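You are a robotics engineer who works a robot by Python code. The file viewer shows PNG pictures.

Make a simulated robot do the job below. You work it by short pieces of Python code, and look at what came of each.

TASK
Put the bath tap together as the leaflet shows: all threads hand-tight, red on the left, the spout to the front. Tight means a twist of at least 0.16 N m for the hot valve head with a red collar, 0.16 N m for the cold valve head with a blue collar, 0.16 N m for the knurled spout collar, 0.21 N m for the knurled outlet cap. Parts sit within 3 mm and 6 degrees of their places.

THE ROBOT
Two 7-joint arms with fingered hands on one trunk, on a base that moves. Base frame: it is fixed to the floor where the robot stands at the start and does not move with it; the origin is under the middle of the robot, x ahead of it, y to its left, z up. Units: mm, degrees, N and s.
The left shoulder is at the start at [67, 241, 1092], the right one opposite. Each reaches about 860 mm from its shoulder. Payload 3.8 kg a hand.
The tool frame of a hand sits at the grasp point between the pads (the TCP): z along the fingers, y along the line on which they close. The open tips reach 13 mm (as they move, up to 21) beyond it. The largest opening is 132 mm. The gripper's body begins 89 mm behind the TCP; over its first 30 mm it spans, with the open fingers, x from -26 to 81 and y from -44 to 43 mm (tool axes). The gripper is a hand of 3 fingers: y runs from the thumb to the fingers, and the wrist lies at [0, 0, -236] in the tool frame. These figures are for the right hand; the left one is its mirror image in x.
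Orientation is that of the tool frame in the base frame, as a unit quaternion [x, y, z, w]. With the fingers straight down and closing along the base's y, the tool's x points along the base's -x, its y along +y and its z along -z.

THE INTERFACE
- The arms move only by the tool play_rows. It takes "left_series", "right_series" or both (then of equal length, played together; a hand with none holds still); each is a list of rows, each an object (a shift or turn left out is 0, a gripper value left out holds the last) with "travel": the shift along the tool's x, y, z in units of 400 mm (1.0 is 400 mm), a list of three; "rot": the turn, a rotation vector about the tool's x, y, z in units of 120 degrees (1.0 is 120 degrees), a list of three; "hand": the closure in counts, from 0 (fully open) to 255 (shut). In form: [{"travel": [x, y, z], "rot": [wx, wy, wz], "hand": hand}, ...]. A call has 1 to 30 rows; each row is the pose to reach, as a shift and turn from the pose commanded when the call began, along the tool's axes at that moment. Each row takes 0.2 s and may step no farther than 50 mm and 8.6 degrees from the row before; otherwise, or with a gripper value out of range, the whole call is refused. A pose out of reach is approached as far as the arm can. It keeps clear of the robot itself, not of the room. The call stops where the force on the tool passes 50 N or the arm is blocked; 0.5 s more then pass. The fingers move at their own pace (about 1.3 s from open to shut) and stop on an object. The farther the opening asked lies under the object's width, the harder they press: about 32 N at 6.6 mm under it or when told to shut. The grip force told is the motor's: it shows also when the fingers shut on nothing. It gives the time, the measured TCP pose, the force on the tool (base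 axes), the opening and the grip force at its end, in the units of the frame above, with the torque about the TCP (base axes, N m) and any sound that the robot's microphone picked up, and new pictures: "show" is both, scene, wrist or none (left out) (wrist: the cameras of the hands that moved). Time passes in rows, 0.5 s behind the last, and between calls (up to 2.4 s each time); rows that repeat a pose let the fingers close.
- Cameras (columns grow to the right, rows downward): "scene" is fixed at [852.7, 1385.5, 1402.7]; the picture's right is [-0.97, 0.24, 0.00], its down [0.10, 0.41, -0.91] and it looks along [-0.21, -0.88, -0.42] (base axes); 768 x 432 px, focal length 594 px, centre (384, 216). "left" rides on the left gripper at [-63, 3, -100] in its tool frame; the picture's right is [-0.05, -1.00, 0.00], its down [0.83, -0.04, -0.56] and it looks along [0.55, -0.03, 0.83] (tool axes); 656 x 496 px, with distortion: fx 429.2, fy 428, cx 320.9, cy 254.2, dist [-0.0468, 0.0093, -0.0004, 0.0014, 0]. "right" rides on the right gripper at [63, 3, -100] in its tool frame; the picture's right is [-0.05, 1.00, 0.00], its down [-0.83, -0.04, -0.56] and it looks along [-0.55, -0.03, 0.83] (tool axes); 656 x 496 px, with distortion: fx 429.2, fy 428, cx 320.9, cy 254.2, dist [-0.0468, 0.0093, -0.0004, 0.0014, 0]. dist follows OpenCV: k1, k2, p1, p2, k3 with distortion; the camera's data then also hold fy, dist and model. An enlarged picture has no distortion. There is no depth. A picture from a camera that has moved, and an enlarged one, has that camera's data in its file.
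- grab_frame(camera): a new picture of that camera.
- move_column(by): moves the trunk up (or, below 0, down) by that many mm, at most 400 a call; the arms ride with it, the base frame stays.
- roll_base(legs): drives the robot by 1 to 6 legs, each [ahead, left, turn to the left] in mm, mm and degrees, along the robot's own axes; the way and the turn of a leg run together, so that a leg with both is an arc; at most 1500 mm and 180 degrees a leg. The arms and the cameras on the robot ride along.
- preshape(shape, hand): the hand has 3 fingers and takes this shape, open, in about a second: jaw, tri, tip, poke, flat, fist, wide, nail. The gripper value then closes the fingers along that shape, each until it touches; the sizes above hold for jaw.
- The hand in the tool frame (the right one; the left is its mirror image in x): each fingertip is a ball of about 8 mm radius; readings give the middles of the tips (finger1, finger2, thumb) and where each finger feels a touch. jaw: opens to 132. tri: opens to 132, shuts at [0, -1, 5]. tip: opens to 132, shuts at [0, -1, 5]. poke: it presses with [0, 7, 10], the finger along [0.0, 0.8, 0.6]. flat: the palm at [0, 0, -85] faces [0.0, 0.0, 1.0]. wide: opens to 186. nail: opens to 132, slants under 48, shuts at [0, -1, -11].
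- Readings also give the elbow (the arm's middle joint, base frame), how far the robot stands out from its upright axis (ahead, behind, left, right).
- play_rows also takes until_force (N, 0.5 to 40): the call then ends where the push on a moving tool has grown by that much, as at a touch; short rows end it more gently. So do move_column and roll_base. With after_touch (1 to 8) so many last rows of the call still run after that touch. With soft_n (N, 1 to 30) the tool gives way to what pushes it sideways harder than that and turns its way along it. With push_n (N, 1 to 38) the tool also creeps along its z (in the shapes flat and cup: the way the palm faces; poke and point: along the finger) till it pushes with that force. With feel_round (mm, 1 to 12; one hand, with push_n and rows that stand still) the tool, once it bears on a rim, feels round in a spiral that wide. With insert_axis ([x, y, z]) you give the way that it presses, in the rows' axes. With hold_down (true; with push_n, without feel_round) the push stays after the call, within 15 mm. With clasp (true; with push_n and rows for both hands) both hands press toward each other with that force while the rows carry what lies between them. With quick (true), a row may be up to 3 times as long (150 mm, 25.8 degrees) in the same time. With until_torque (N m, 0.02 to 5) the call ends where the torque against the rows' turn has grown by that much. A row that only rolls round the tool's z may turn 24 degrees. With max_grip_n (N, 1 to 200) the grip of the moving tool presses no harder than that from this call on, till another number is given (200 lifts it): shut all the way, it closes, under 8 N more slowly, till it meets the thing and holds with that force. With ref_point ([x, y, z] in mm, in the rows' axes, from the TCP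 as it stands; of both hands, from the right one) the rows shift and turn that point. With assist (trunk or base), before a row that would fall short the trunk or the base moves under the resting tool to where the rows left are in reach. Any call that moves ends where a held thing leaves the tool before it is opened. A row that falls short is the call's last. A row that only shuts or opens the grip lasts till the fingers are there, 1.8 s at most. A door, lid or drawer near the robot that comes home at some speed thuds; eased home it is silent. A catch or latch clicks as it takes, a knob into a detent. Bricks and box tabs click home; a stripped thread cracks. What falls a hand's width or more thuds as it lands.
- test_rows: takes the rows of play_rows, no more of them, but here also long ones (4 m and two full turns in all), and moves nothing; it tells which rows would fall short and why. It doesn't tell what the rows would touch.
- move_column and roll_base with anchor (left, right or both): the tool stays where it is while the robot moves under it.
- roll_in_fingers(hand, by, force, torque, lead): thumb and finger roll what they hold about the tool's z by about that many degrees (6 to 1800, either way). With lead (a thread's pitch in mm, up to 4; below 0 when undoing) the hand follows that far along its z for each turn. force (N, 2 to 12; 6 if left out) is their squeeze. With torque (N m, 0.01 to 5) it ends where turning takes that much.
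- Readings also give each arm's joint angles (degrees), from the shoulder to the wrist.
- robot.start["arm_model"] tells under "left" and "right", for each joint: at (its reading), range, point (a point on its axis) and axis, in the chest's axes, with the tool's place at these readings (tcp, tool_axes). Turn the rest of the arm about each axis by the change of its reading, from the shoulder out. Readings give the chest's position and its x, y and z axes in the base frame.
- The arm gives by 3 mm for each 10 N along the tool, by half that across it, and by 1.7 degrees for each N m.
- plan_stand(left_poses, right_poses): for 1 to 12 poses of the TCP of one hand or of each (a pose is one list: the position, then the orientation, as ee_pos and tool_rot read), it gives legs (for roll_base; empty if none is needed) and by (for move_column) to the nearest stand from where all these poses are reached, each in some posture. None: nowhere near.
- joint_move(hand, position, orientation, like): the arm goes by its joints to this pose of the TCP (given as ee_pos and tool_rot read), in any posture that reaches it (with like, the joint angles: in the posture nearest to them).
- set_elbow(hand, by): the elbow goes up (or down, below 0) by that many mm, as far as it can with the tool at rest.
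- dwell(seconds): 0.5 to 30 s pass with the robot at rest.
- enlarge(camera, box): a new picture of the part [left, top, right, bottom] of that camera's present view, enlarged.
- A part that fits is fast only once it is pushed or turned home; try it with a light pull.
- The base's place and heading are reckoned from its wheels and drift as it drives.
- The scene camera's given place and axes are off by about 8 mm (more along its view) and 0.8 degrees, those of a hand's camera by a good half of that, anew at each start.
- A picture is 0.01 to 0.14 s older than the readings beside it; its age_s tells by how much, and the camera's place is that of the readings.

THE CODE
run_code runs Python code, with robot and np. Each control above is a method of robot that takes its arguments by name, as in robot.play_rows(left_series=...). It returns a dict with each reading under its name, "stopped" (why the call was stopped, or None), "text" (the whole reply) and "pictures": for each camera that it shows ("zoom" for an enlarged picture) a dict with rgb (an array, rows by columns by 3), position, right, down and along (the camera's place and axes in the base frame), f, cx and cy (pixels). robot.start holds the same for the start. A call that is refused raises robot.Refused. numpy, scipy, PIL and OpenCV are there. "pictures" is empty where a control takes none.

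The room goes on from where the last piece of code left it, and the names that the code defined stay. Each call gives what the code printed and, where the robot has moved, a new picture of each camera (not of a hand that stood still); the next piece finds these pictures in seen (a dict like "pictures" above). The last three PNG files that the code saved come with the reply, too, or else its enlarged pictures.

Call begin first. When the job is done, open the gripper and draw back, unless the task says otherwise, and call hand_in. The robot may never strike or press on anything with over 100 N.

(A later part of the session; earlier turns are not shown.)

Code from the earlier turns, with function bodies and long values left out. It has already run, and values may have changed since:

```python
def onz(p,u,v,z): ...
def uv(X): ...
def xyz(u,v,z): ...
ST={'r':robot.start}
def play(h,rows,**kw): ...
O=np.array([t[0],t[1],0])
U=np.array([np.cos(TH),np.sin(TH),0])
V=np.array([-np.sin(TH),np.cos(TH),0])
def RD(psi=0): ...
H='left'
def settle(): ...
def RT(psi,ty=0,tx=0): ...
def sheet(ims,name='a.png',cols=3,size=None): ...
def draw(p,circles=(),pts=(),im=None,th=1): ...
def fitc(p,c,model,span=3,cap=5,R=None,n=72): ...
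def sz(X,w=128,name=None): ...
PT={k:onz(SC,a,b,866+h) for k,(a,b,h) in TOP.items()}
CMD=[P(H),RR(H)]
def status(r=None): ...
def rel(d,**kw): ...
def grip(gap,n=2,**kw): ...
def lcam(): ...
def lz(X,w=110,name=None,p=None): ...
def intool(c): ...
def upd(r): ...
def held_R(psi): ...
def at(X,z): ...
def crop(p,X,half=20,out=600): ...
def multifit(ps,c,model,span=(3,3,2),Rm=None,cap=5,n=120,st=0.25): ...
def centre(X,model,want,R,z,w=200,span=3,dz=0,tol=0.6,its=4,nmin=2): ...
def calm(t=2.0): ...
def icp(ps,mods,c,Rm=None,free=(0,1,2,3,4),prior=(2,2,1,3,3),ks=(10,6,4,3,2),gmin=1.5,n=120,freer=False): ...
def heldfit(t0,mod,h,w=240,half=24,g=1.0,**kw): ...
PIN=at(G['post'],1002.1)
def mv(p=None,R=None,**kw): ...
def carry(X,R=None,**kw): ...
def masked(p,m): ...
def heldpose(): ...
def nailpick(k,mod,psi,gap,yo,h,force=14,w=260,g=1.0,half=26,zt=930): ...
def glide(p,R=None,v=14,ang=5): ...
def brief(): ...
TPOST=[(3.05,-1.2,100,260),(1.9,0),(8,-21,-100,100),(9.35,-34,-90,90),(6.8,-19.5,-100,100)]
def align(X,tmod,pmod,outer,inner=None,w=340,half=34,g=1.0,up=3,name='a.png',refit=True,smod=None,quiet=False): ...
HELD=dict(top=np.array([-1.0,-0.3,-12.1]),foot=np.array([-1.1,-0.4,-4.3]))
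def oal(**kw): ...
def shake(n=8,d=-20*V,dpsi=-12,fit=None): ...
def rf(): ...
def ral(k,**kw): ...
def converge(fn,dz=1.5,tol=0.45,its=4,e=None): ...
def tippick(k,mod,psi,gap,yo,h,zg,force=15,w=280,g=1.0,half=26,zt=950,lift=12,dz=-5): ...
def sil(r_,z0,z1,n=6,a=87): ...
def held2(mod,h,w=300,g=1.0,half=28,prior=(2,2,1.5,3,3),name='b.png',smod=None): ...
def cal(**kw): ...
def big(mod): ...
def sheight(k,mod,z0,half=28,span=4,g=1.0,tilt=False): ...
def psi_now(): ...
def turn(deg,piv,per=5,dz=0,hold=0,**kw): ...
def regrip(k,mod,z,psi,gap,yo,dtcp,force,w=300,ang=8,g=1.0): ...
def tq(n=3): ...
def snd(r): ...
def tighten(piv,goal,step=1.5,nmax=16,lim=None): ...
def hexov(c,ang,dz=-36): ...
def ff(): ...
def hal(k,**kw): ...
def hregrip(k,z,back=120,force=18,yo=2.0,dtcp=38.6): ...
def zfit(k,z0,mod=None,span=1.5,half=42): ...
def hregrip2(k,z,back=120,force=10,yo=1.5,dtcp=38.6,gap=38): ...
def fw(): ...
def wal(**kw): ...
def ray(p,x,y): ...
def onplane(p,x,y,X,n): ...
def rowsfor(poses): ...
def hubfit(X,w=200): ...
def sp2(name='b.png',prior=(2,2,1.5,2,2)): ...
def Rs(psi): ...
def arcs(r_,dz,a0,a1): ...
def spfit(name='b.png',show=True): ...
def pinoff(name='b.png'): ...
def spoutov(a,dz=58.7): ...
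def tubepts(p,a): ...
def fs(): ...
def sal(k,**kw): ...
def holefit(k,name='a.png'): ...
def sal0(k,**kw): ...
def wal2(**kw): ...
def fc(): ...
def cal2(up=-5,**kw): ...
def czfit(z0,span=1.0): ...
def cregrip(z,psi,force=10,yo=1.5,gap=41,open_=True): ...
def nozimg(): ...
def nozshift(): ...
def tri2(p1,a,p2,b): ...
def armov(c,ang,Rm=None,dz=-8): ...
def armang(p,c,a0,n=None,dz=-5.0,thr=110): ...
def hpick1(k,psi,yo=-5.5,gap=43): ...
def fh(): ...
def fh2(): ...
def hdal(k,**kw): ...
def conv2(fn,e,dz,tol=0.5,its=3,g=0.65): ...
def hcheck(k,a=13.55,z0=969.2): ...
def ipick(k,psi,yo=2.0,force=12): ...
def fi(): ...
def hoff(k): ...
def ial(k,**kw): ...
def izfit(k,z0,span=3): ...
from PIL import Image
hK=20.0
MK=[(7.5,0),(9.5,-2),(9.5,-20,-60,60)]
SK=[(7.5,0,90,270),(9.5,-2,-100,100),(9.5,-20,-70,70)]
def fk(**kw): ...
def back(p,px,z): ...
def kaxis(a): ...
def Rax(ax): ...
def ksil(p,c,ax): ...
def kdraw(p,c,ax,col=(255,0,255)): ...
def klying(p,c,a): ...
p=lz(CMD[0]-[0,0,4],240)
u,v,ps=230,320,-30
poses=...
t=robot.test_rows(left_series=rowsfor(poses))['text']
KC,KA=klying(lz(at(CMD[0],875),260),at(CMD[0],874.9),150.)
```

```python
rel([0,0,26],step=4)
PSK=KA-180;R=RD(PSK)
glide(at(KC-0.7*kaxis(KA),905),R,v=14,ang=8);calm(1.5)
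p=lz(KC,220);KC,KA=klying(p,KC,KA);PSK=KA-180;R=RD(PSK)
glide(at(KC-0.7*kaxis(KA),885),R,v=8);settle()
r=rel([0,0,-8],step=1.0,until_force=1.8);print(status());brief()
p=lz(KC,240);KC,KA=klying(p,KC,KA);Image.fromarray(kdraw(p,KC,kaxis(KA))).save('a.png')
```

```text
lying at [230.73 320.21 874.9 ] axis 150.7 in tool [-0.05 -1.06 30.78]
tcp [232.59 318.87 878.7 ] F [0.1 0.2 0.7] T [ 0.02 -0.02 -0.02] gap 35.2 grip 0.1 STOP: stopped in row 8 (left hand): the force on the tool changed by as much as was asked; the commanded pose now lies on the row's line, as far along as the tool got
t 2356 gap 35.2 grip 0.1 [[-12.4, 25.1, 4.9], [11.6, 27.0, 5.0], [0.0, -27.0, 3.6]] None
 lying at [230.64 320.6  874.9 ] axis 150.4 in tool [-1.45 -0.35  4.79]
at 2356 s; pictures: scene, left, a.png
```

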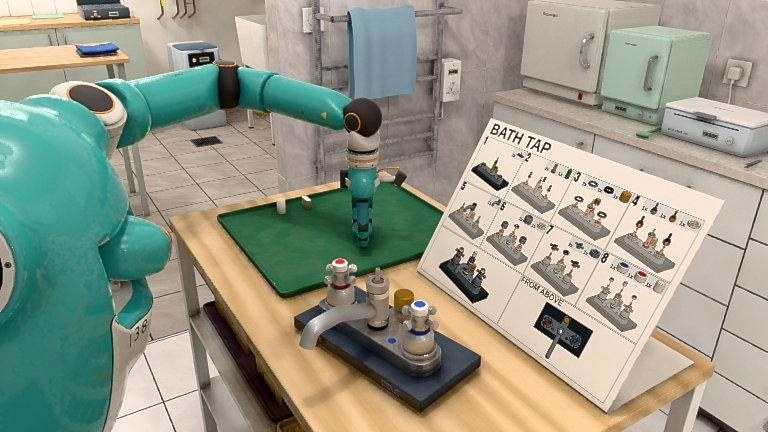

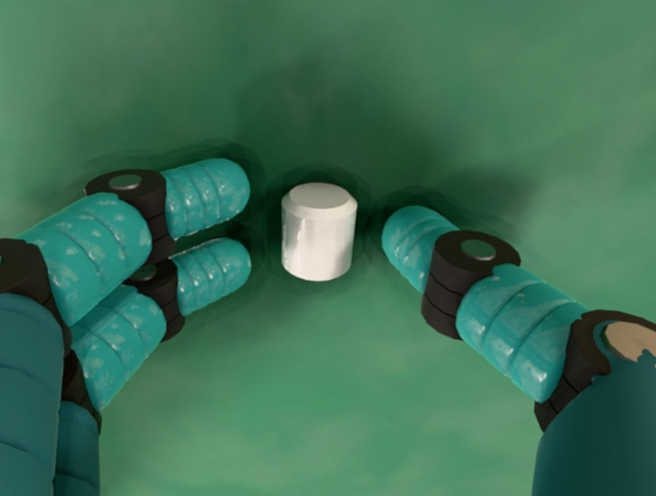

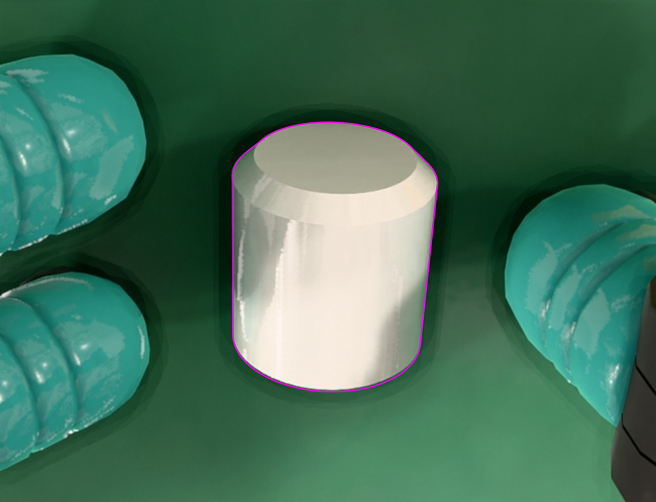

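```python
r=play(H,[{'hand':255}]*3,max_grip_n=6);print(status());brief()
r=rel([0,0,7],step=2);print(status());brief()
p0=CMD[0].copy()
glide(at(p0,892),RT(PSK,-30),v=8,ang=4);brief()
Image.fromarray(lz(CMD[0],260)['rgb']).save('a.png')
print(ST['r']['left_joint angles'],ST['r']['left_elbow'])
```

```text
tcp [232.44 318.71 878.6 ] F [0.7 0.1 0.1] T [-0.01  0.   -0.01] gap 17.2 grip 5.7 
t 2358 gap 17.2 grip 5.7 [[-11.8, 17.2, 4.9], [12.1, 17.0, 5.3], [-0.5, -15.4, 4.3]] [[-9.1, 11.2, 5.7], [9.3, 11.1, 4.1], [-0.7, -8.3, 5.2]]
tcp [231.48 319.66 886.2 ] F [ 0.5  0.1 -0.4] T [-0.03 -0.03  0.03] gap 17.2 grip 5.0 
t 2359 gap 17.2 grip 5.0 [[-11.8, 17.2, 4.9], [12.1, 17.0, 5.3], [-0.5, -15.4, 4.3]] [[-9.0, 10.8, 4.3], [8.9, 10.6, 3.3], [0.0, -9.1, 5.2]]
t 2362 gap 17.1 grip 6.2 [[-11.8, 17.2, 4.9], [12.1, 17.0, 5.3], [-0.5, -15.4, 4.3]] [[-8.4, 11.0, 4.7], [9.1, 11.7, 3.6], [0.1, -7.8, 5.0]]
[64.9, 91.8, -58.0, 123.9, -116.0, 54.5, -38.9] [981.7, 151.1, 1170.2]
at 2362 s; pictures: scene, left, a.png
```

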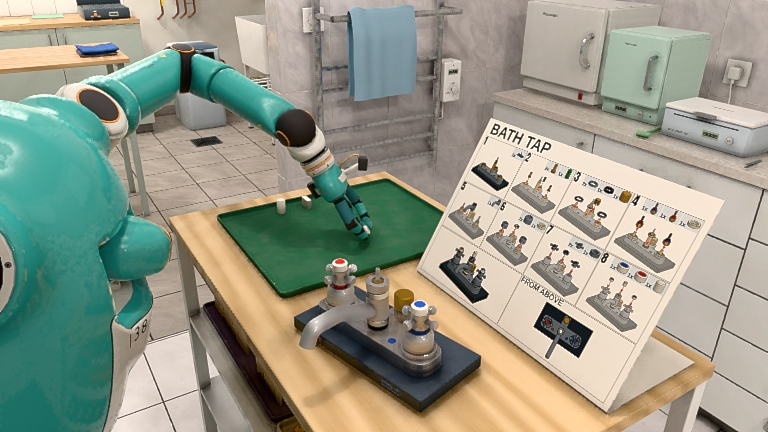

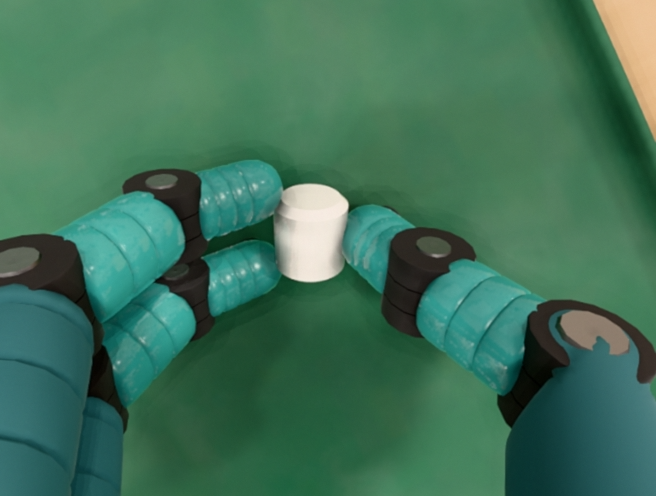

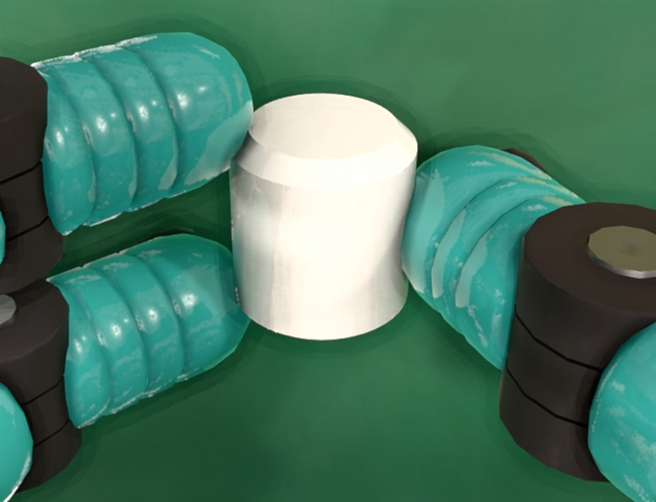

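```python
glide(at(p0,892),RT(PSK,-55),v=8,ang=4);brief();print(status())
print(ST['r']['left_joint angles'],ST['r']['left_elbow'])
q=robot.enlarge(camera='scene',box=[200,130,420,270])['pictures']['zoom'];Image.fromarray(q['rgb']).save('b.png')
```

```text
t 2364 gap 16.4 grip 6.5 [[-12.3, 16.1, 5.2], [12.2, 15.7, 4.5], [-0.5, -15.4, 4.3]] [[-8.2, 11.5, 5.3], [9.8, 10.4, 4.3], [-1.7, -9.1, 5.1]]
tcp [230.89 318.17 892.5 ] F [ 0.2 -0.7 -0.5] T [0.02 0.02 0.  ] gap 16.4 grip 6.5 
[27.1, 91.0, -32.3, 132.7, -163.4, 42.4, -12.5] [1039.4, 131.8, 1126.4]
at 2364 s; pictures: scene, left, b.png
```

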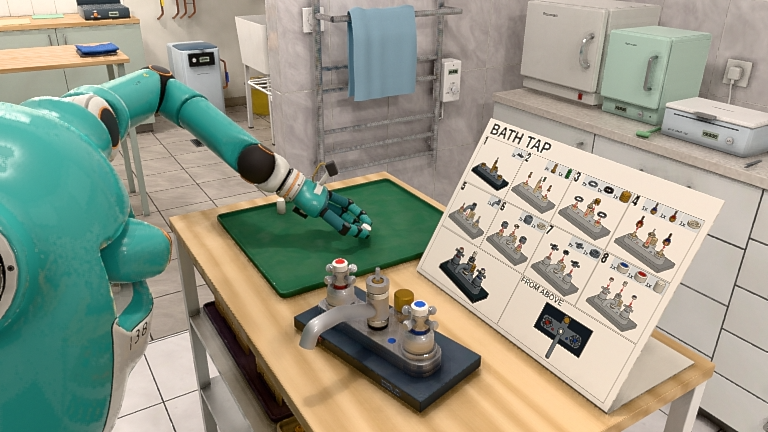

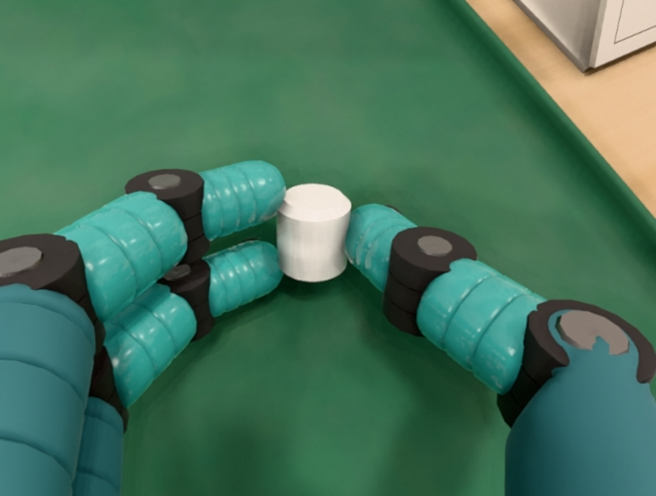

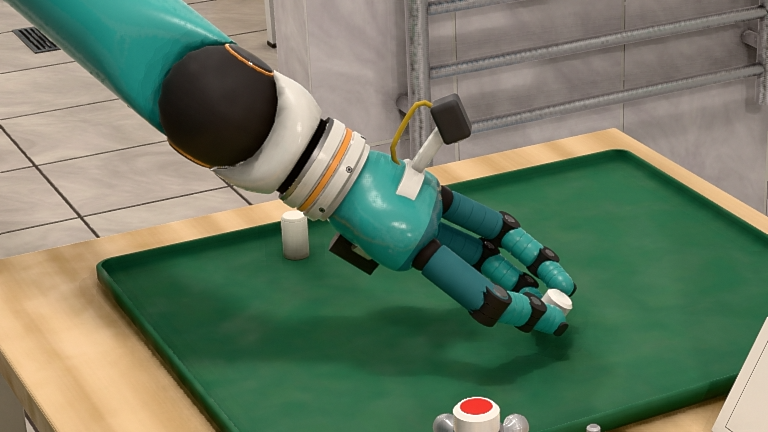

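```python
glide(at(p0,891),RT(PSK,-65),v=8,ang=3);brief();calm(1);print(status())
print(ST['r']['left_joint angles'],ST['r']['left_elbow'])
r=rel([0,0,-7],step=0.8,until_force=1.8);print(status());brief()
q=robot.enlarge(camera='scene',box=[280,170,400,260])['pictures']['zoom'];Image.fromarray(q['rgb']).save('b.png')
```

```text
t 2366 gap 16.5 grip 6.0 [[-12.3, 16.1, 5.2], [12.2, 15.7, 4.5], [-0.5, -15.4, 4.3]] [[-7.5, 11.2, 5.6], [10.2, 9.1, 4.0], [-1.3, -7.7, 4.3]]
tcp [231.24 318.27 892.  ] F [-0.3  0.9 -0.6] T [-0.01 -0.01 -0.02] gap 16.5 grip 6.3 
[5.4, 59.6, -4.2, 130.8, -163.5, 42.8, -45.3] [1115.7, 166.7, 966.9]
tcp [231.48 319.34 885.9 ] F [-0.4  0.7  1. ] T [-0.01  0.06 -0.01] gap 15.2 grip 4.1 STOP: stopped in row 10 (left hand): the force on the tool changed by as much as was asked; the commanded pose now lies on the row's line, as far along as the tool got
t 2370 gap 15.2 grip 4.1 [[-12.3, 16.1, 5.2], [12.4, 17.0, 5.0], [-0.5, -15.4, 4.3]] [[-7.7, 11.3, 6.8], [12.2, 11.4, 9.0], [-0.8, -7.5, 4.6]]
at 2370 s; pictures: scene, left, b.png
```

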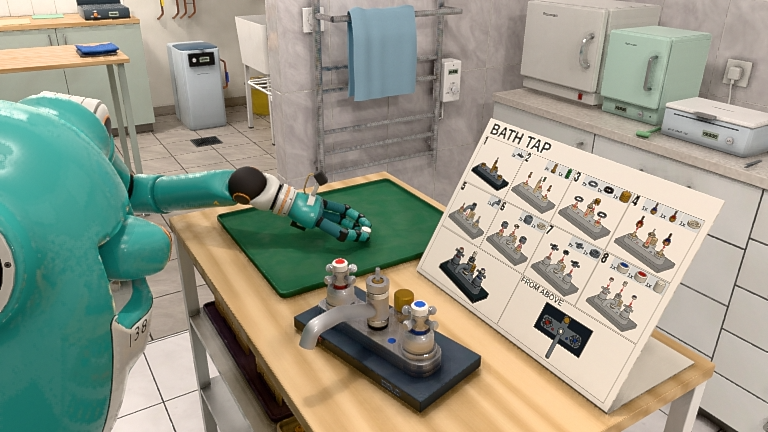

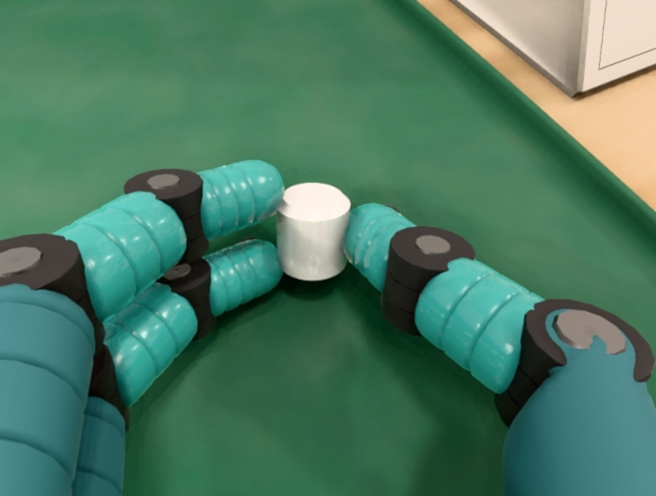

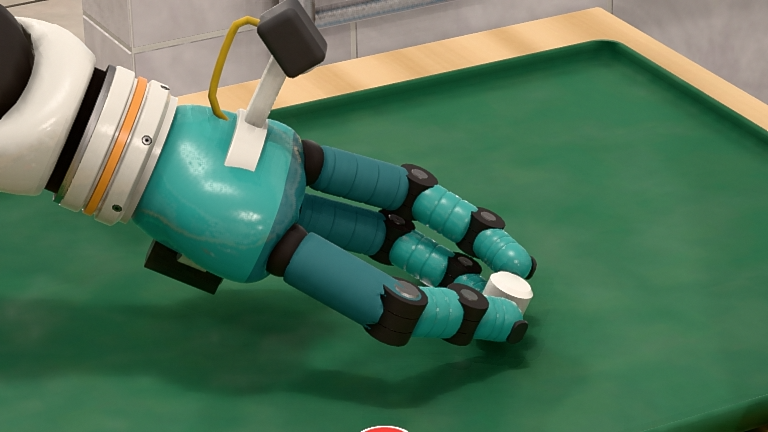

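```python
rel([0,0,0.6])
r=grip(40,3);calm(1);print(status());print(snd(r) if 'snd' in globals() else '')
q=robot.enlarge(camera='scene',box=[320,200,400,260])['pictures']['zoom'];Image.fromarray(q['rgb']).save('b.png')
```

```text
tcp [231.51 319.44 886.2 ] F [-0.4  0.   0.6] T [-0.01 -0.01  0.01] gap 39.8 grip 0.0 
[]
at 2373 s; pictures: scene, left, b.png
```

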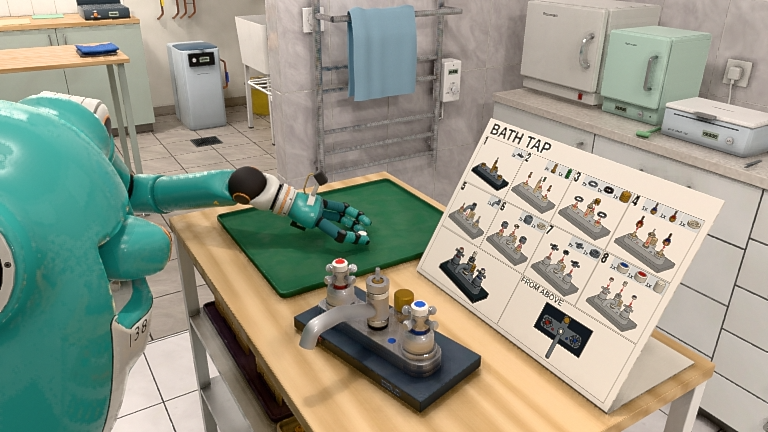

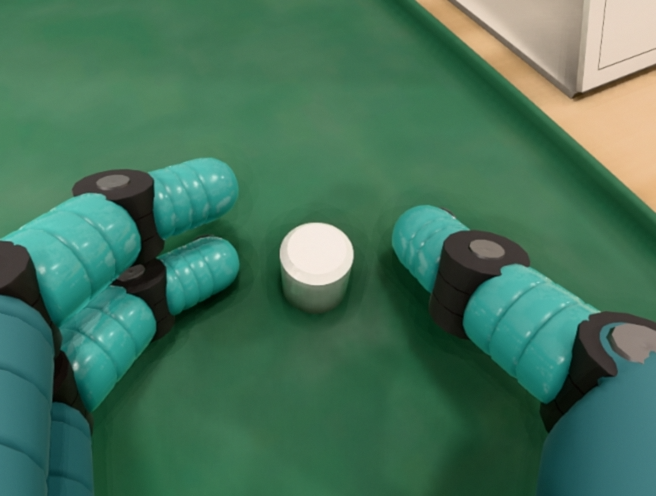

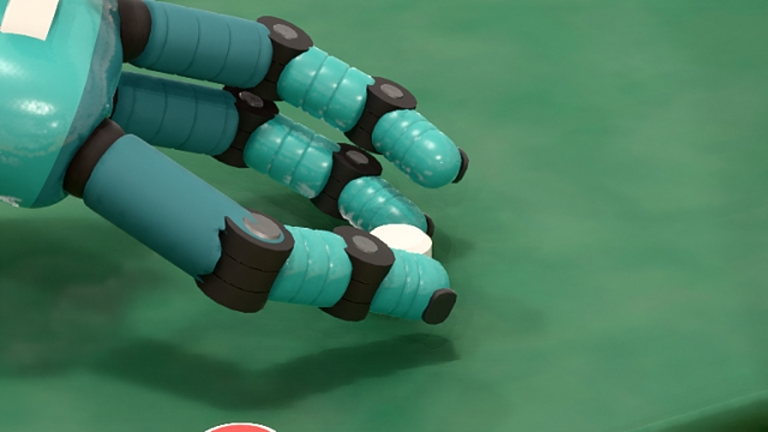

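```python
pl=lcam();K0=onz(pl,317,248,885.5);print(uv(K0))
rel([0,0,45],step=5)
glide(at(p0,935),RT(PSK,-45),v=10,ang=3);print(ST['r']['left_joint angles'],ST['r']['left_elbow'])
glide(at(p0,945),RD(PSK),v=10,ang=5);print(ST['r']['left_joint angles'],ST['r']['left_elbow'])
glide(at(K0,950),RD(58),v=14,ang=8);print(ST['r']['left_joint angles'],ST['r']['left_elbow'])
r=robot.preshape(shape='nail',hand=H);upd(r);grip(30,2);print(status())
```

```text
[232.18 318.55 885.5 ]
[23.0, 67.1, -0.1, 131.3, -132.0, 72.4, -53.1] [1036.9, 161.0, 1011.3]
[70.3, 69.4, -36.3, 98.6, -96.0, 104.5, -57.9] [895.4, 208.2, 1110.6]
[73.9, 72.2, -42.0, 98.4, -93.0, 101.7, 29.5] [895.0, 206.1, 1129.4]
tcp [231.68 318.02 950.5 ] F [ 1.3 -0.9 -0.4] T [-0.02  0.03  0.02] gap 30.8 grip 0.1
at 2389 s; pictures: scene, left
```

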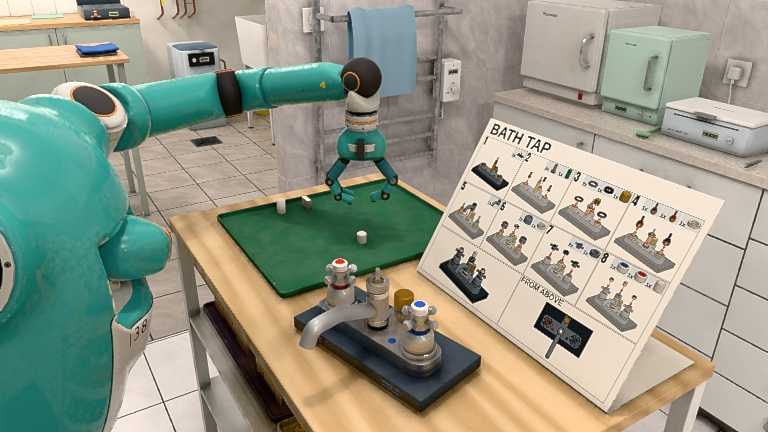

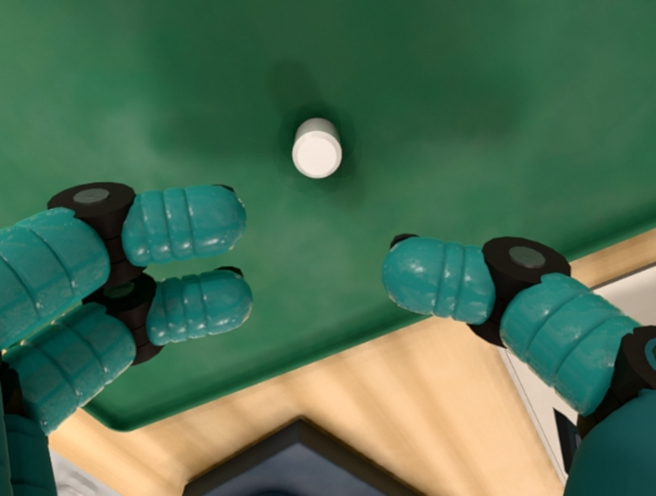

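```python
R=RD(58);yo=2.3;PT['knob']=K0
glide(at(K0,905)-R.apply([0,yo,0]),R,v=20);glide(at(K0,890)-R.apply([0,yo,0]),R,v=12);calm(1.5)
c,p=centre(K0,MK,(0,yo),R,888,w=220,its=3,dz=-6,tol=0.7);PT['knob']=c
r=mv(at(c,865)-R.apply([0,yo,0]),R,step=3,until_force=2.5);print(status());settle()
c,p=centre(c,MK,(0,yo),R,865,w=260,its=3,dz=-6,tol=0.6,nmin=1);t0=intool(c)
r=play(H,[{'hand':255}]*3,max_grip_n=6);print(status());brief()
r=rel([0,0,9],step=3);print(status());brief()
top,foot,im,ov=heldfit(t0,MK,hK,w=280,half=22,prior=(2,2,0.4,3,3));HELD.update(top=top,foot=foot)
fk()
```

```text
seen [233.02 318.6  885.5 ] score 0.74 in tool [-0.7   2.54  4.57]
 seen [233.51 320.01 885.5 ] score 0.75 in tool [1.46 1.41 2.37]
 seen [233.36 318.73 885.5 ] score 0.75 in tool [-0.16  2.62  2.62]
tcp [230.5  319.87 864.3 ] F [ 0.4 -0.7  0.4] T [-0.01  0.    0.01] gap 30.3 grip 0.0 
 seen [234.32 319.25 885.5 ] score 0.76 in tool [  0.95   3.44 -20.56]
 seen [233.53 319.13 885.5 ] score 0.75 in tool [ -0.81   1.94 -20.41]
 seen [233.77 319.87 885.5 ] score 0.75 in tool [  0.79   2.02 -20.36]
tcp [231.29 319.4  865.2 ] F [0.1 0.8 0.5] T [0.01 0.01 0.  ] gap 9.4 grip 4.2 
t 2399 gap 9.4 grip 4.2 [[-12.1, 10.9, -10.5], [11.8, 12.3, -10.2], [0.1, -16.0, -12.0]] [[-5.6, 6.0, -10.1], [7.2, 7.0, -8.8], [1.2, -8.6, -12.0]]
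tcp [231.26 318.99 873.9 ] F [-0.7  0.5 -0.7] T [0.01 0.   0.01] gap 9.3 grip 4.4 
t 2400 gap 9.3 grip 4.4 [[-12.1, 10.9, -10.5], [11.8, 12.3, -10.2], [0.1, -16.0, -12.0]] [[-5.5, 5.8, -9.6], [7.3, 7.0, -8.7], [0.4, -9.0, -11.7]]
held top [  0.9    1.03 -20.71] foot [ 0.74  0.14 -0.73] lean 2.6 rms 0.32 found 0.74
held2 top [  0.24   1.03 -21.59] foot [-0.35  0.29 -1.62] world lean [2.63 0.41] rms 0.63 found 0.70
at 2400 s; pictures: scene, left, b.png
```

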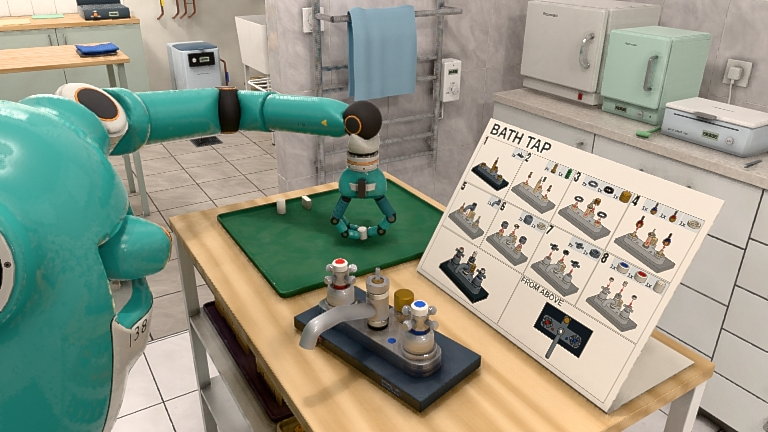

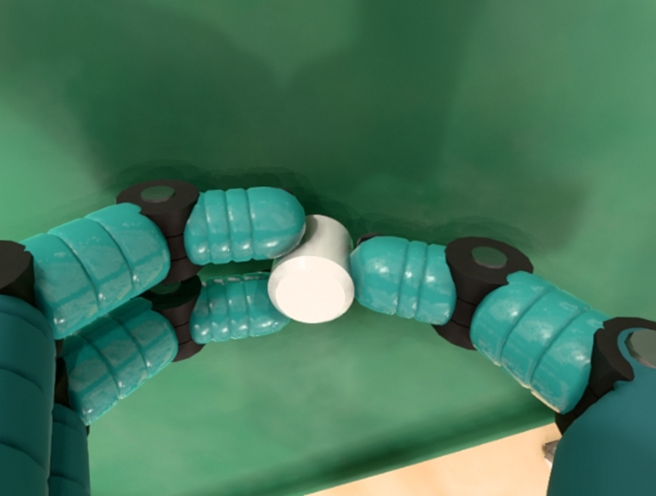

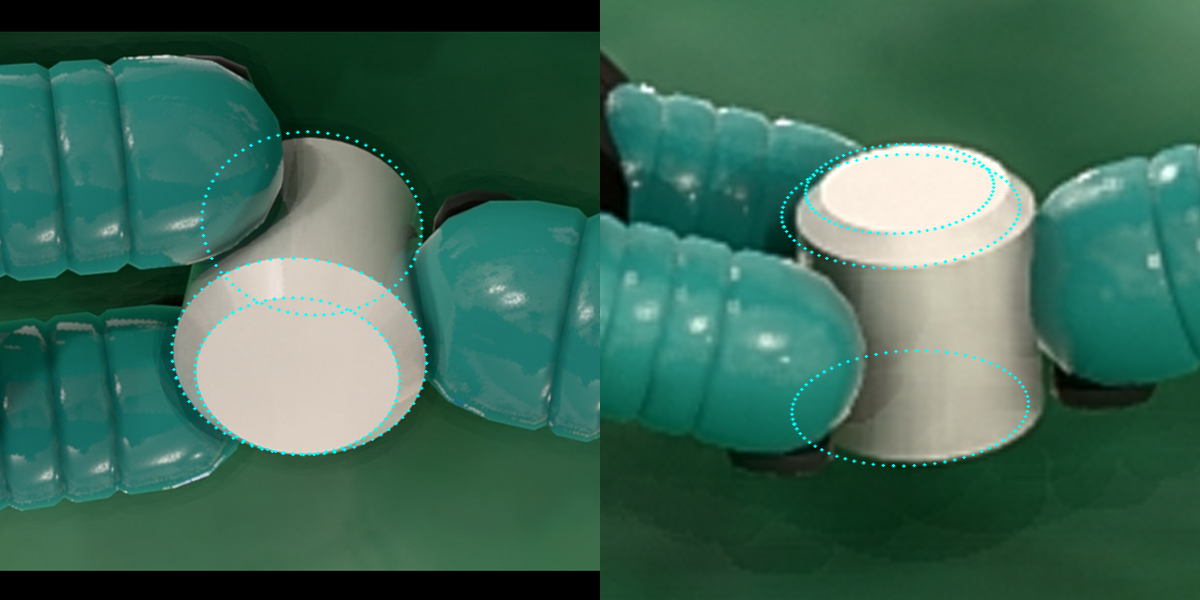

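```python
def kpix():
    """top-face centre and foot edge of the held knob in the raw hand picture: independent of the arm pose"""
    q=robot.enlarge(camera='left',box=[250,200,380,340])['pictures']['zoom'];im=q['rgb'].astype(float)
    return q
def kf():
    t,f,im,ov=heldfit(HELD['top'],MK,hK,w=280,half=22,prior=(2,2,0.2,3,3));return t,f
def kstate(): brief();return kf()
z0=CMD[0][2]+4
for X in [(300,340,z0),(300,340,z0+22),(340,340,z0),(260,330,z0),(340,345,z0+20),(280,345,z0),(350,345,z0)]:
    glide(xyz(*X),v=14);kstate()
print(status())
```

```text
t 2402 gap 9.9 grip 5.3 [[-11.6, 9.9, -11.2], [12.6, 11.7, -10.5], [0.1, -16.0, -12.0]] [[-6.4, 5.7, -10.8], [8.0, 7.2, -10.2], [0.0, -9.4, -12.2]]
held top [  1.07   1.24 -20.79] foot [ 0.67  0.05 -0.83] lean 3.6 rms 0.30 found 0.71
t 2403 gap 9.5 grip 5.4 [[-11.6, 9.9, -11.2], [12.6, 11.7, -10.5], [0.1, -16.0, -12.0]] [[-6.6, 5.7, -9.4], [7.7, 6.8, -8.7], [0.3, -8.8, -12.2]]
held top [  0.92   1.09 -20.91] foot [ 0.72 -0.01 -0.95] lean 3.2 rms 0.30 found 0.74
t 2404 gap 9.5 grip 4.6 [[-11.6, 9.9, -11.2], [12.6, 11.7, -10.5], [0.1, -16.0, -12.0]] [[-7.1, 6.6, -9.5], [7.0, 7.6, -10.1], [0.3, -8.8, -12.0]]
held top [  0.92   1.12 -20.92] foot [ 0.65  0.11 -0.95] lean 3.0 rms 0.32 found 0.71
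t 2407 gap 9.2 grip 4.9 [[-11.6, 9.9, -11.2], [12.6, 11.7, -10.5], [0.1, -16.0, -12.0]] [[-6.9, 6.4, -9.0], [7.0, 6.8, -10.2], [-0.8, -9.0, -11.1]]
held top [  1.12   1.2  -20.71] foot [ 0.69 -0.04 -0.75] lean 3.8 rms 0.33 found 0.71
t 2409 gap 9.2 grip 5.1 [[-11.6, 9.9, -11.2], [12.6, 11.7, -10.5], [0.1, -16.0, -12.0]] [[-7.6, 4.8, -8.7], [6.4, 6.5, -9.5], [1.0, -9.2, -12.1]]
held top [  1.13   1.19 -20.71] foot [ 0.7  -0.04 -0.75] lean 3.7 rms 0.35 found 0.73
t 2411 gap 9.2 grip 5.4 [[-11.6, 9.9, -11.2], [12.6, 11.7, -10.5], [0.1, -16.0, -12.0]] [[-7.1, 5.8, -9.4], [7.0, 7.7, -10.3], [-0.7, -9.7, -11.8]]
held top [  1.07   1.2  -20.76] foot [ 0.67 -0.06 -0.8 ] lean 3.8 rms 0.34 found 0.72
t 2413 gap 9.2 grip 5.1 [[-11.6, 9.9, -11.2], [12.6, 11.7, -10.5], [0.1, -16.0, -12.0]] [[-5.8, 5.7, -8.8], [7.3, 7.4, -10.5], [0.1, -9.1, -11.9]]
held top [  1.06   1.19 -20.77] foot [ 0.67 -0.06 -0.81] lean 3.8 rms 0.31 found 0.70
tcp [350.8 343.7 877.7] F [0.2 1.  1. ] T [0.   0.01 0.  ] gap 9.2 grip 5.1
at 2413 s; pictures: scene, left, 4410_zoom.png, 4414_zoom.png, 4418_zoom.png
```

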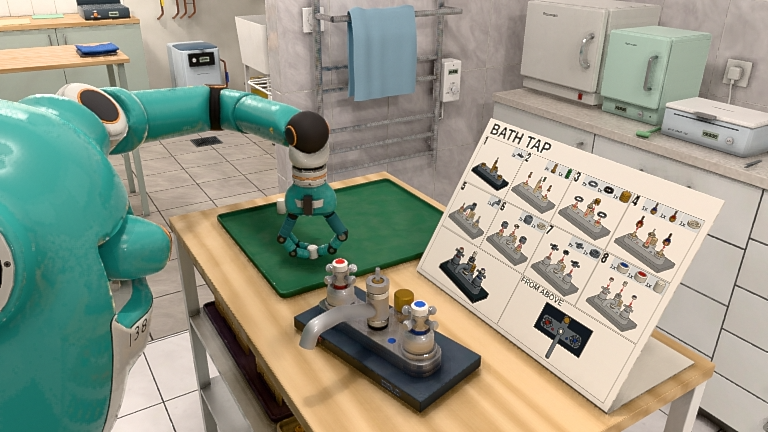

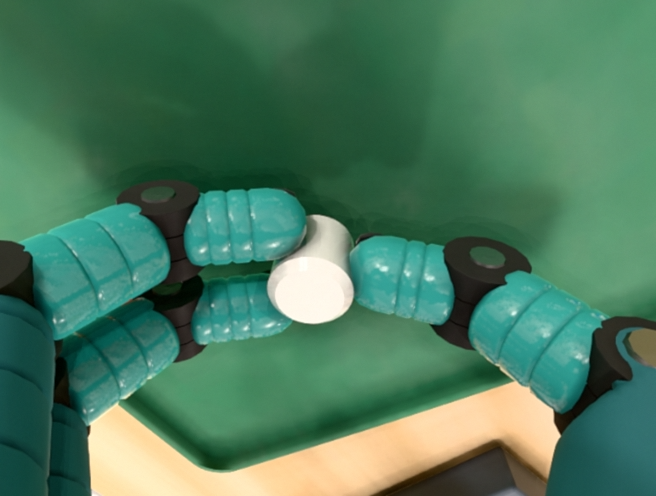

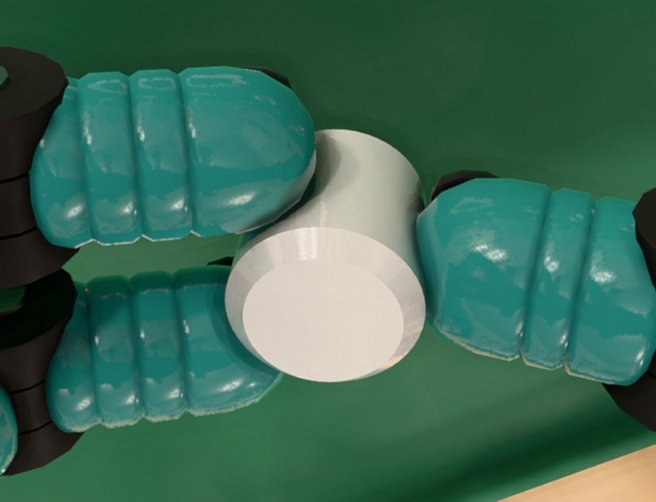

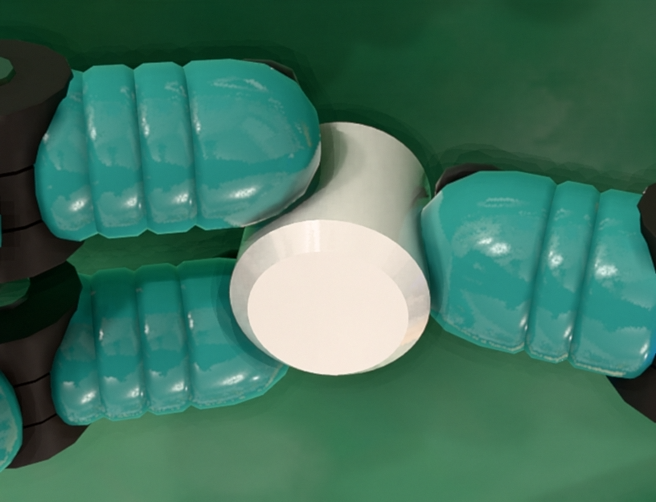

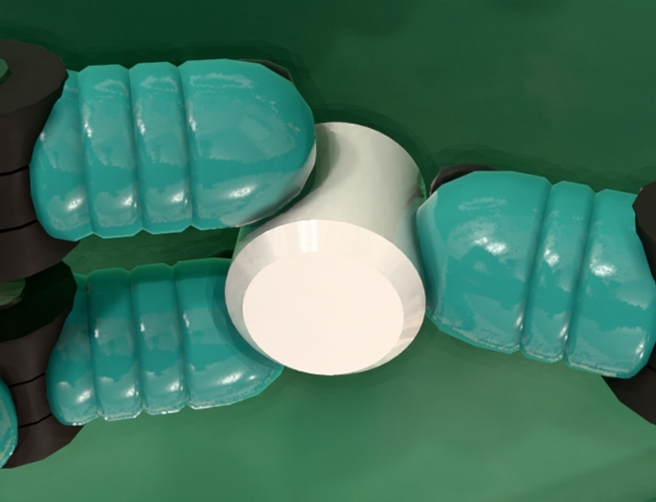

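```python
HELD.update(top=np.array([0.9,1.15,-21.0]),foot=np.array([0.5,-0.05,-1.05]))
ref=np.array([1.06,1.19,-20.77])
def safe():
    t,f=kstate();d=np.linalg.norm((t-ref)[:2]);assert d<0.8,'creep %.2f'%d
R=held_R(58)
carry(xyz(355,350,900),R,v=10,ang=2);safe()
carry(xyz(360,365,960),v=12);safe()
carry(xyz(365,385,1022),v=12);safe()
carry(xyz(372,500,1025),v=14);brief()
carry(at(PIN,1026),v=14);calm(2);safe();print(status())
p=lz(PIN-[0,0,12],260);s_=sz(PIN-[0,0,5],w=80)
print(TPOST)
ov=[(PIN,3.05),(PIN,2.4),(PIN-[0,0,19],16.15),(PIN-[0,0,19.6],7)]
sheet([draw(crop(p,PIN-[0,0,12],26),ov),draw(crop(s_,PIN-[0,0,8],26),ov)],'c.png',2,size=(600,600))
```

```text
t 2414 gap 9.2 grip 5.0 [[-11.6, 9.9, -11.2], [12.6, 11.7, -10.5], [0.1, -16.0, -12.0]] [[-7.4, 6.7, -9.4], [7.2, 5.8, -9.6], [0.5, -9.1, -12.0]]
held top [  1.13   1.19 -20.68] foot [ 0.73 -0.07 -0.72] lean 3.8 rms 0.34 found 0.72
t 2416 gap 9.2 grip 5.1 [[-11.6, 9.9, -11.2], [12.6, 11.7, -10.5], [0.1, -16.0, -12.0]] [[-7.2, 5.6, -9.2], [6.9, 7.3, -10.8], [0.6, -9.1, -12.2]]
held top [  1.1    1.21 -20.71] foot [ 0.72 -0.06 -0.75] lean 3.8 rms 0.32 found 0.73
t 2419 gap 9.2 grip 5.5 [[-11.6, 9.9, -11.2], [12.6, 11.7, -10.5], [0.1, -16.0, -12.0]] [[-6.9, 5.9, -8.7], [6.6, 6.8, -9.7], [-0.1, -8.9, -11.6]]
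held top [  1.09   1.25 -20.74] foot [ 0.78 -0.1  -0.78] lean 4.0 rms 0.36 found 0.79
t 2422 gap 8.6 grip 6.1 [[-11.6, 9.9, -11.2], [12.6, 11.7, -10.5], [0.1, -16.0, -12.0]] [[-6.2, 6.0, -9.7], [7.9, 7.0, -7.8], [0.3, -8.6, -11.1]]
t 2427 gap 8.8 grip 5.5 [[-11.6, 9.9, -11.2], [12.1, 10.7, -10.4], [0.1, -16.0, -12.0]] [[-6.2, 5.0, -10.3], [6.3, 5.6, -9.0], [-0.8, -10.2, -11.6]]
held top [  1.09   0.68 -20.86] foot [ 0.67 -0.95 -0.93] lean 4.9 rms 0.30 found 0.81
tcp [ 380.36  618.56 1026.1 ] F [-0.2 -0.5  0.7] T [-0.01  0.02 -0.01] gap 8.8 grip 5.5 
[(3.05, -1.2, 100, 260), (1.9, 0), (8, -21, -100, 100), (9.35, -34, -90, 90), (6.8, -19.5, -100, 100)]
at 2427 s; pictures: scene, left, c.png
```

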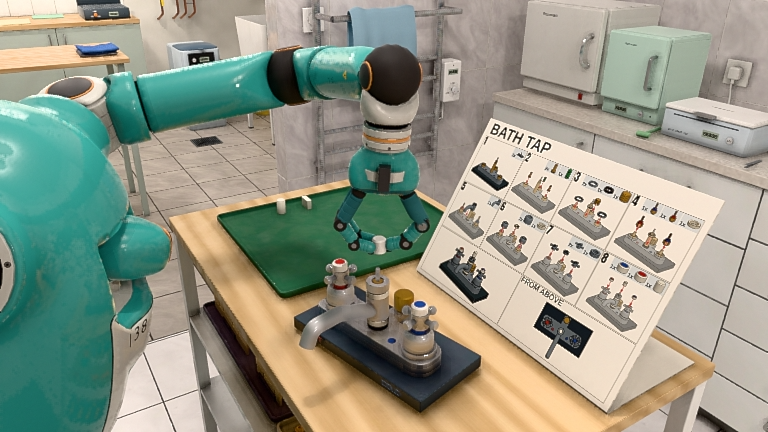

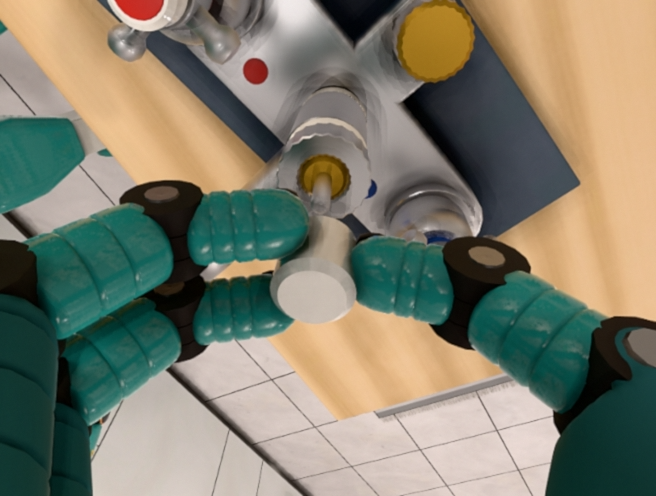

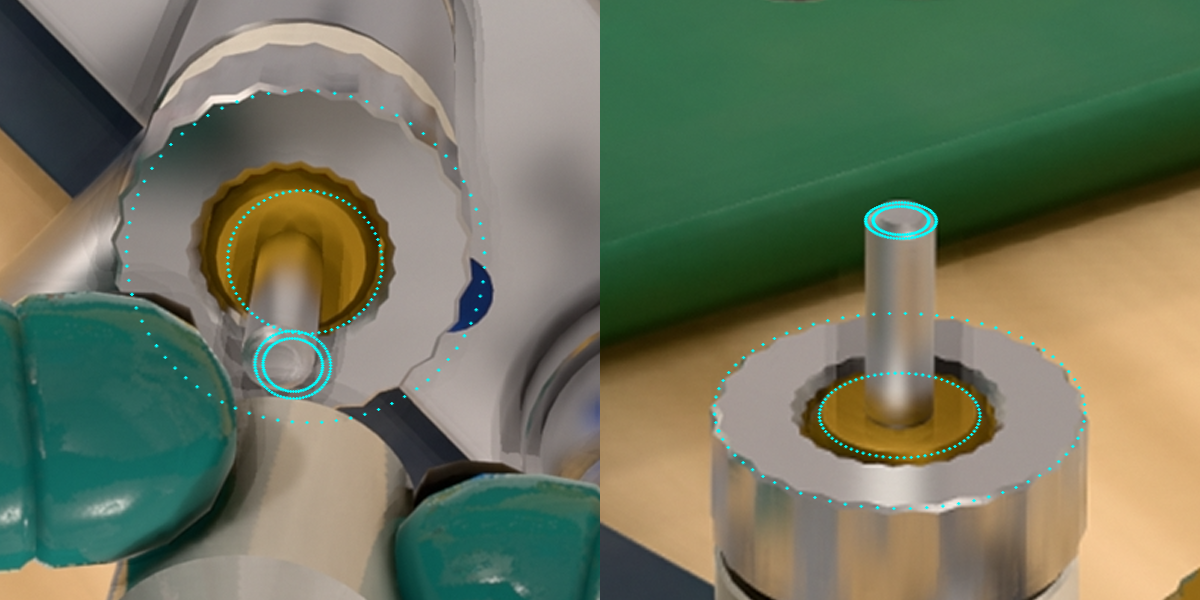

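```python
TK=[(6.8,-19.6,-100,100),(8.7,-19,-110,110),(16.1,-19,-100,100)]
c1,_=fitc(p,PIN,TK,2.5);c1,_,r1,f1=icp([p],[TK],c1,None,free=(0,1),ks=(5,3,2),gmin=1.0)
m=[(3.05,-1.2,100,260),(1.9,0)];c2,_=fitc(p,c1,m,1.5);c2,_,r2,f2=icp([p],[m],c2,None,free=(0,1),ks=(4,3,2),gmin=0.7)
print('collar',uv(c1)-uv(PIN),r1,f1,'pin top',uv(c2)-uv(PIN),r2,f2)
HELD.update(top=np.array([0.95,0.65,-21.05]),foot=np.array([0.5,-0.95,-1.1]))
R=held_R(58)
carry(at(PIN,1005.5),R,v=7,ang=1.5);calm(1);brief()
def kal(**kw): return align(PIN,TK,MK,[(7.5,0),(9.5,-2),(9.5,-20)],None,w=330,half=30,up=0,smod=SK,**kw)
e=kal();print(status())
```

```text
collar [ 0.95 -0.88  0.  ] 0.651777501877754 0.8701923076923077 pin top [ 1.11 -0.72  0.  ] 0.43814175137512845 0.9597701149425287
t 2429 gap 8.8 grip 6.0 [[-11.6, 9.9, -11.2], [11.9, 12.2, -11.4], [0.0, -15.3, -12.5]] [[-7.0, 4.5, -8.2], [6.8, 7.2, -9.2], [1.2, -9.7, -7.1]]
 in hand: shift [0.22 0.33 0.05] rms 0.29 found 0.81
 hand offset by the target [-0.1   0.99  0.  ] rms 0.75 found 0.82
 foot-target: model [-0.17  0.69  1.76] left [0.05 1.54 1.73] both [-0.51  0.81  2.98] rms 0.66 found 0.77
tcp [ 380.73  621.28 1002.5 ] F [1.1 0.4 0.1] T [-0.03  0.02 -0.02] gap 8.8 grip 6.0
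at 2429 s; pictures: scene, left, a.png
```

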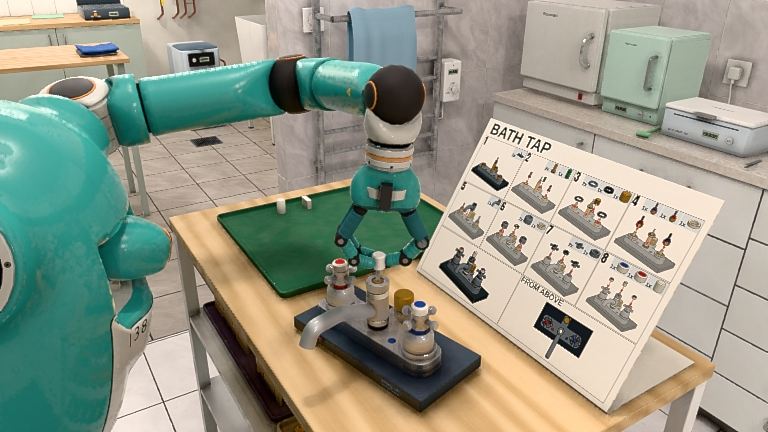

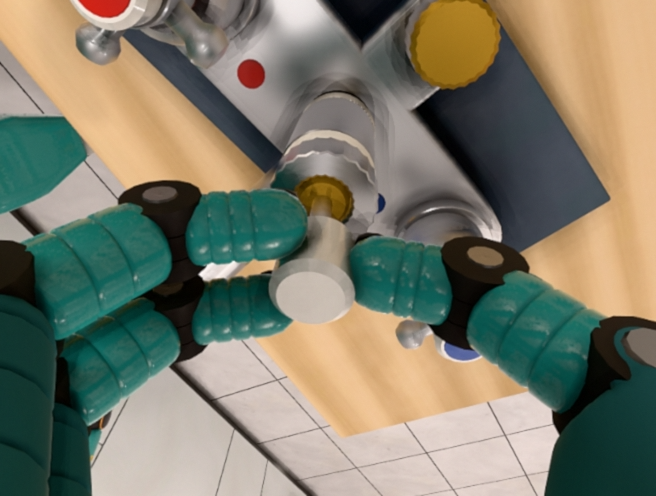

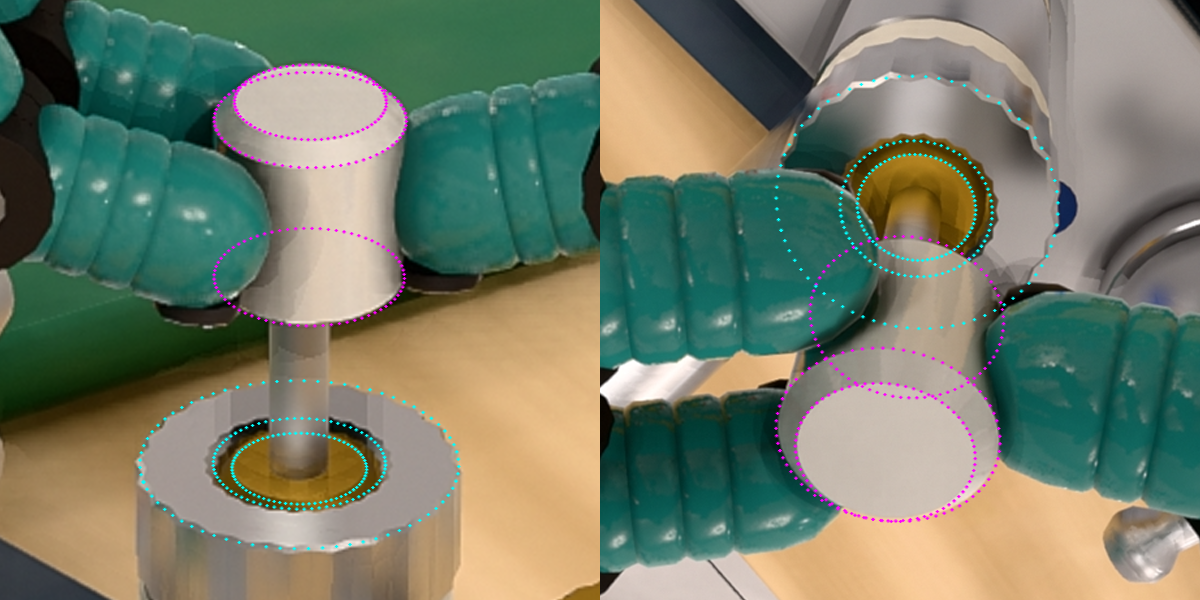

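```python
rel(0.35*U-0.45*V);settle();e=kal(quiet=True)
if np.linalg.norm(e[:2])>0.65:
    rel([-0.5*e[0],-0.5*e[1],0]);settle();e=kal(quiet=True)
print(uv(e+O)-uv(O))
assert np.linalg.norm(e[:2])<1.0
r=rel([0,0,-9],step=0.8,until_force=2.2);print(status());brief()
def kz(z0,span=4):
    X=at(PIN,z0);s_=sz(X-[0,0,12],w=80)
    c,sc=multifit([s_],X,[SK],span=(0.4,0.4,span),st=0.2)
    c,Rm,rms,fr=icp([s_],[SK],at(PIN,c[2]),None,free=(2,),prior=(0.3,0.3,2,1,1),ks=(4,3,2))
    print(' knob top z %.2f foot %.2f rms %.2f found %.2f'%(c[2],c[2]-20,rms,fr));return c[2],draw(crop(s_,c-[0,0,17],28),[(c+[0,0,m[1]],m[0]) for m in SK])
z,im=kz(CMD[0][2]+21.5);sheet([im],'c.png',1)
```

```text
foot-target: model [0.13 0.88 1.81] left [0.84 1.03 1.73] both [0.3  0.29 2.98] rms 0.62 found 0.75
[0.3  0.29 2.98]
tcp [380.91 622.17 997.6 ] F [ 0.6  0.5 -0.4] T [0.02 0.   0.  ] gap 8.9 grip 4.9 STOP: stopped in row 8 (left hand): the force on the tool changed by as much as was asked; the commanded pose now lies on the row's line, as far along as the tool got
t 2432 gap 8.9 grip 4.9 [[-11.6, 9.9, -11.2], [11.9, 12.2, -11.4], [0.0, -15.3, -12.5]] [[-7.1, 4.3, -8.3], [7.4, 7.3, -8.9], [0.6, -9.7, -8.8]]
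 knob top z 1020.99 foot 1000.99 rms 0.76 found 0.69
at 2433 s; pictures: scene, left, a.png, c.png
```

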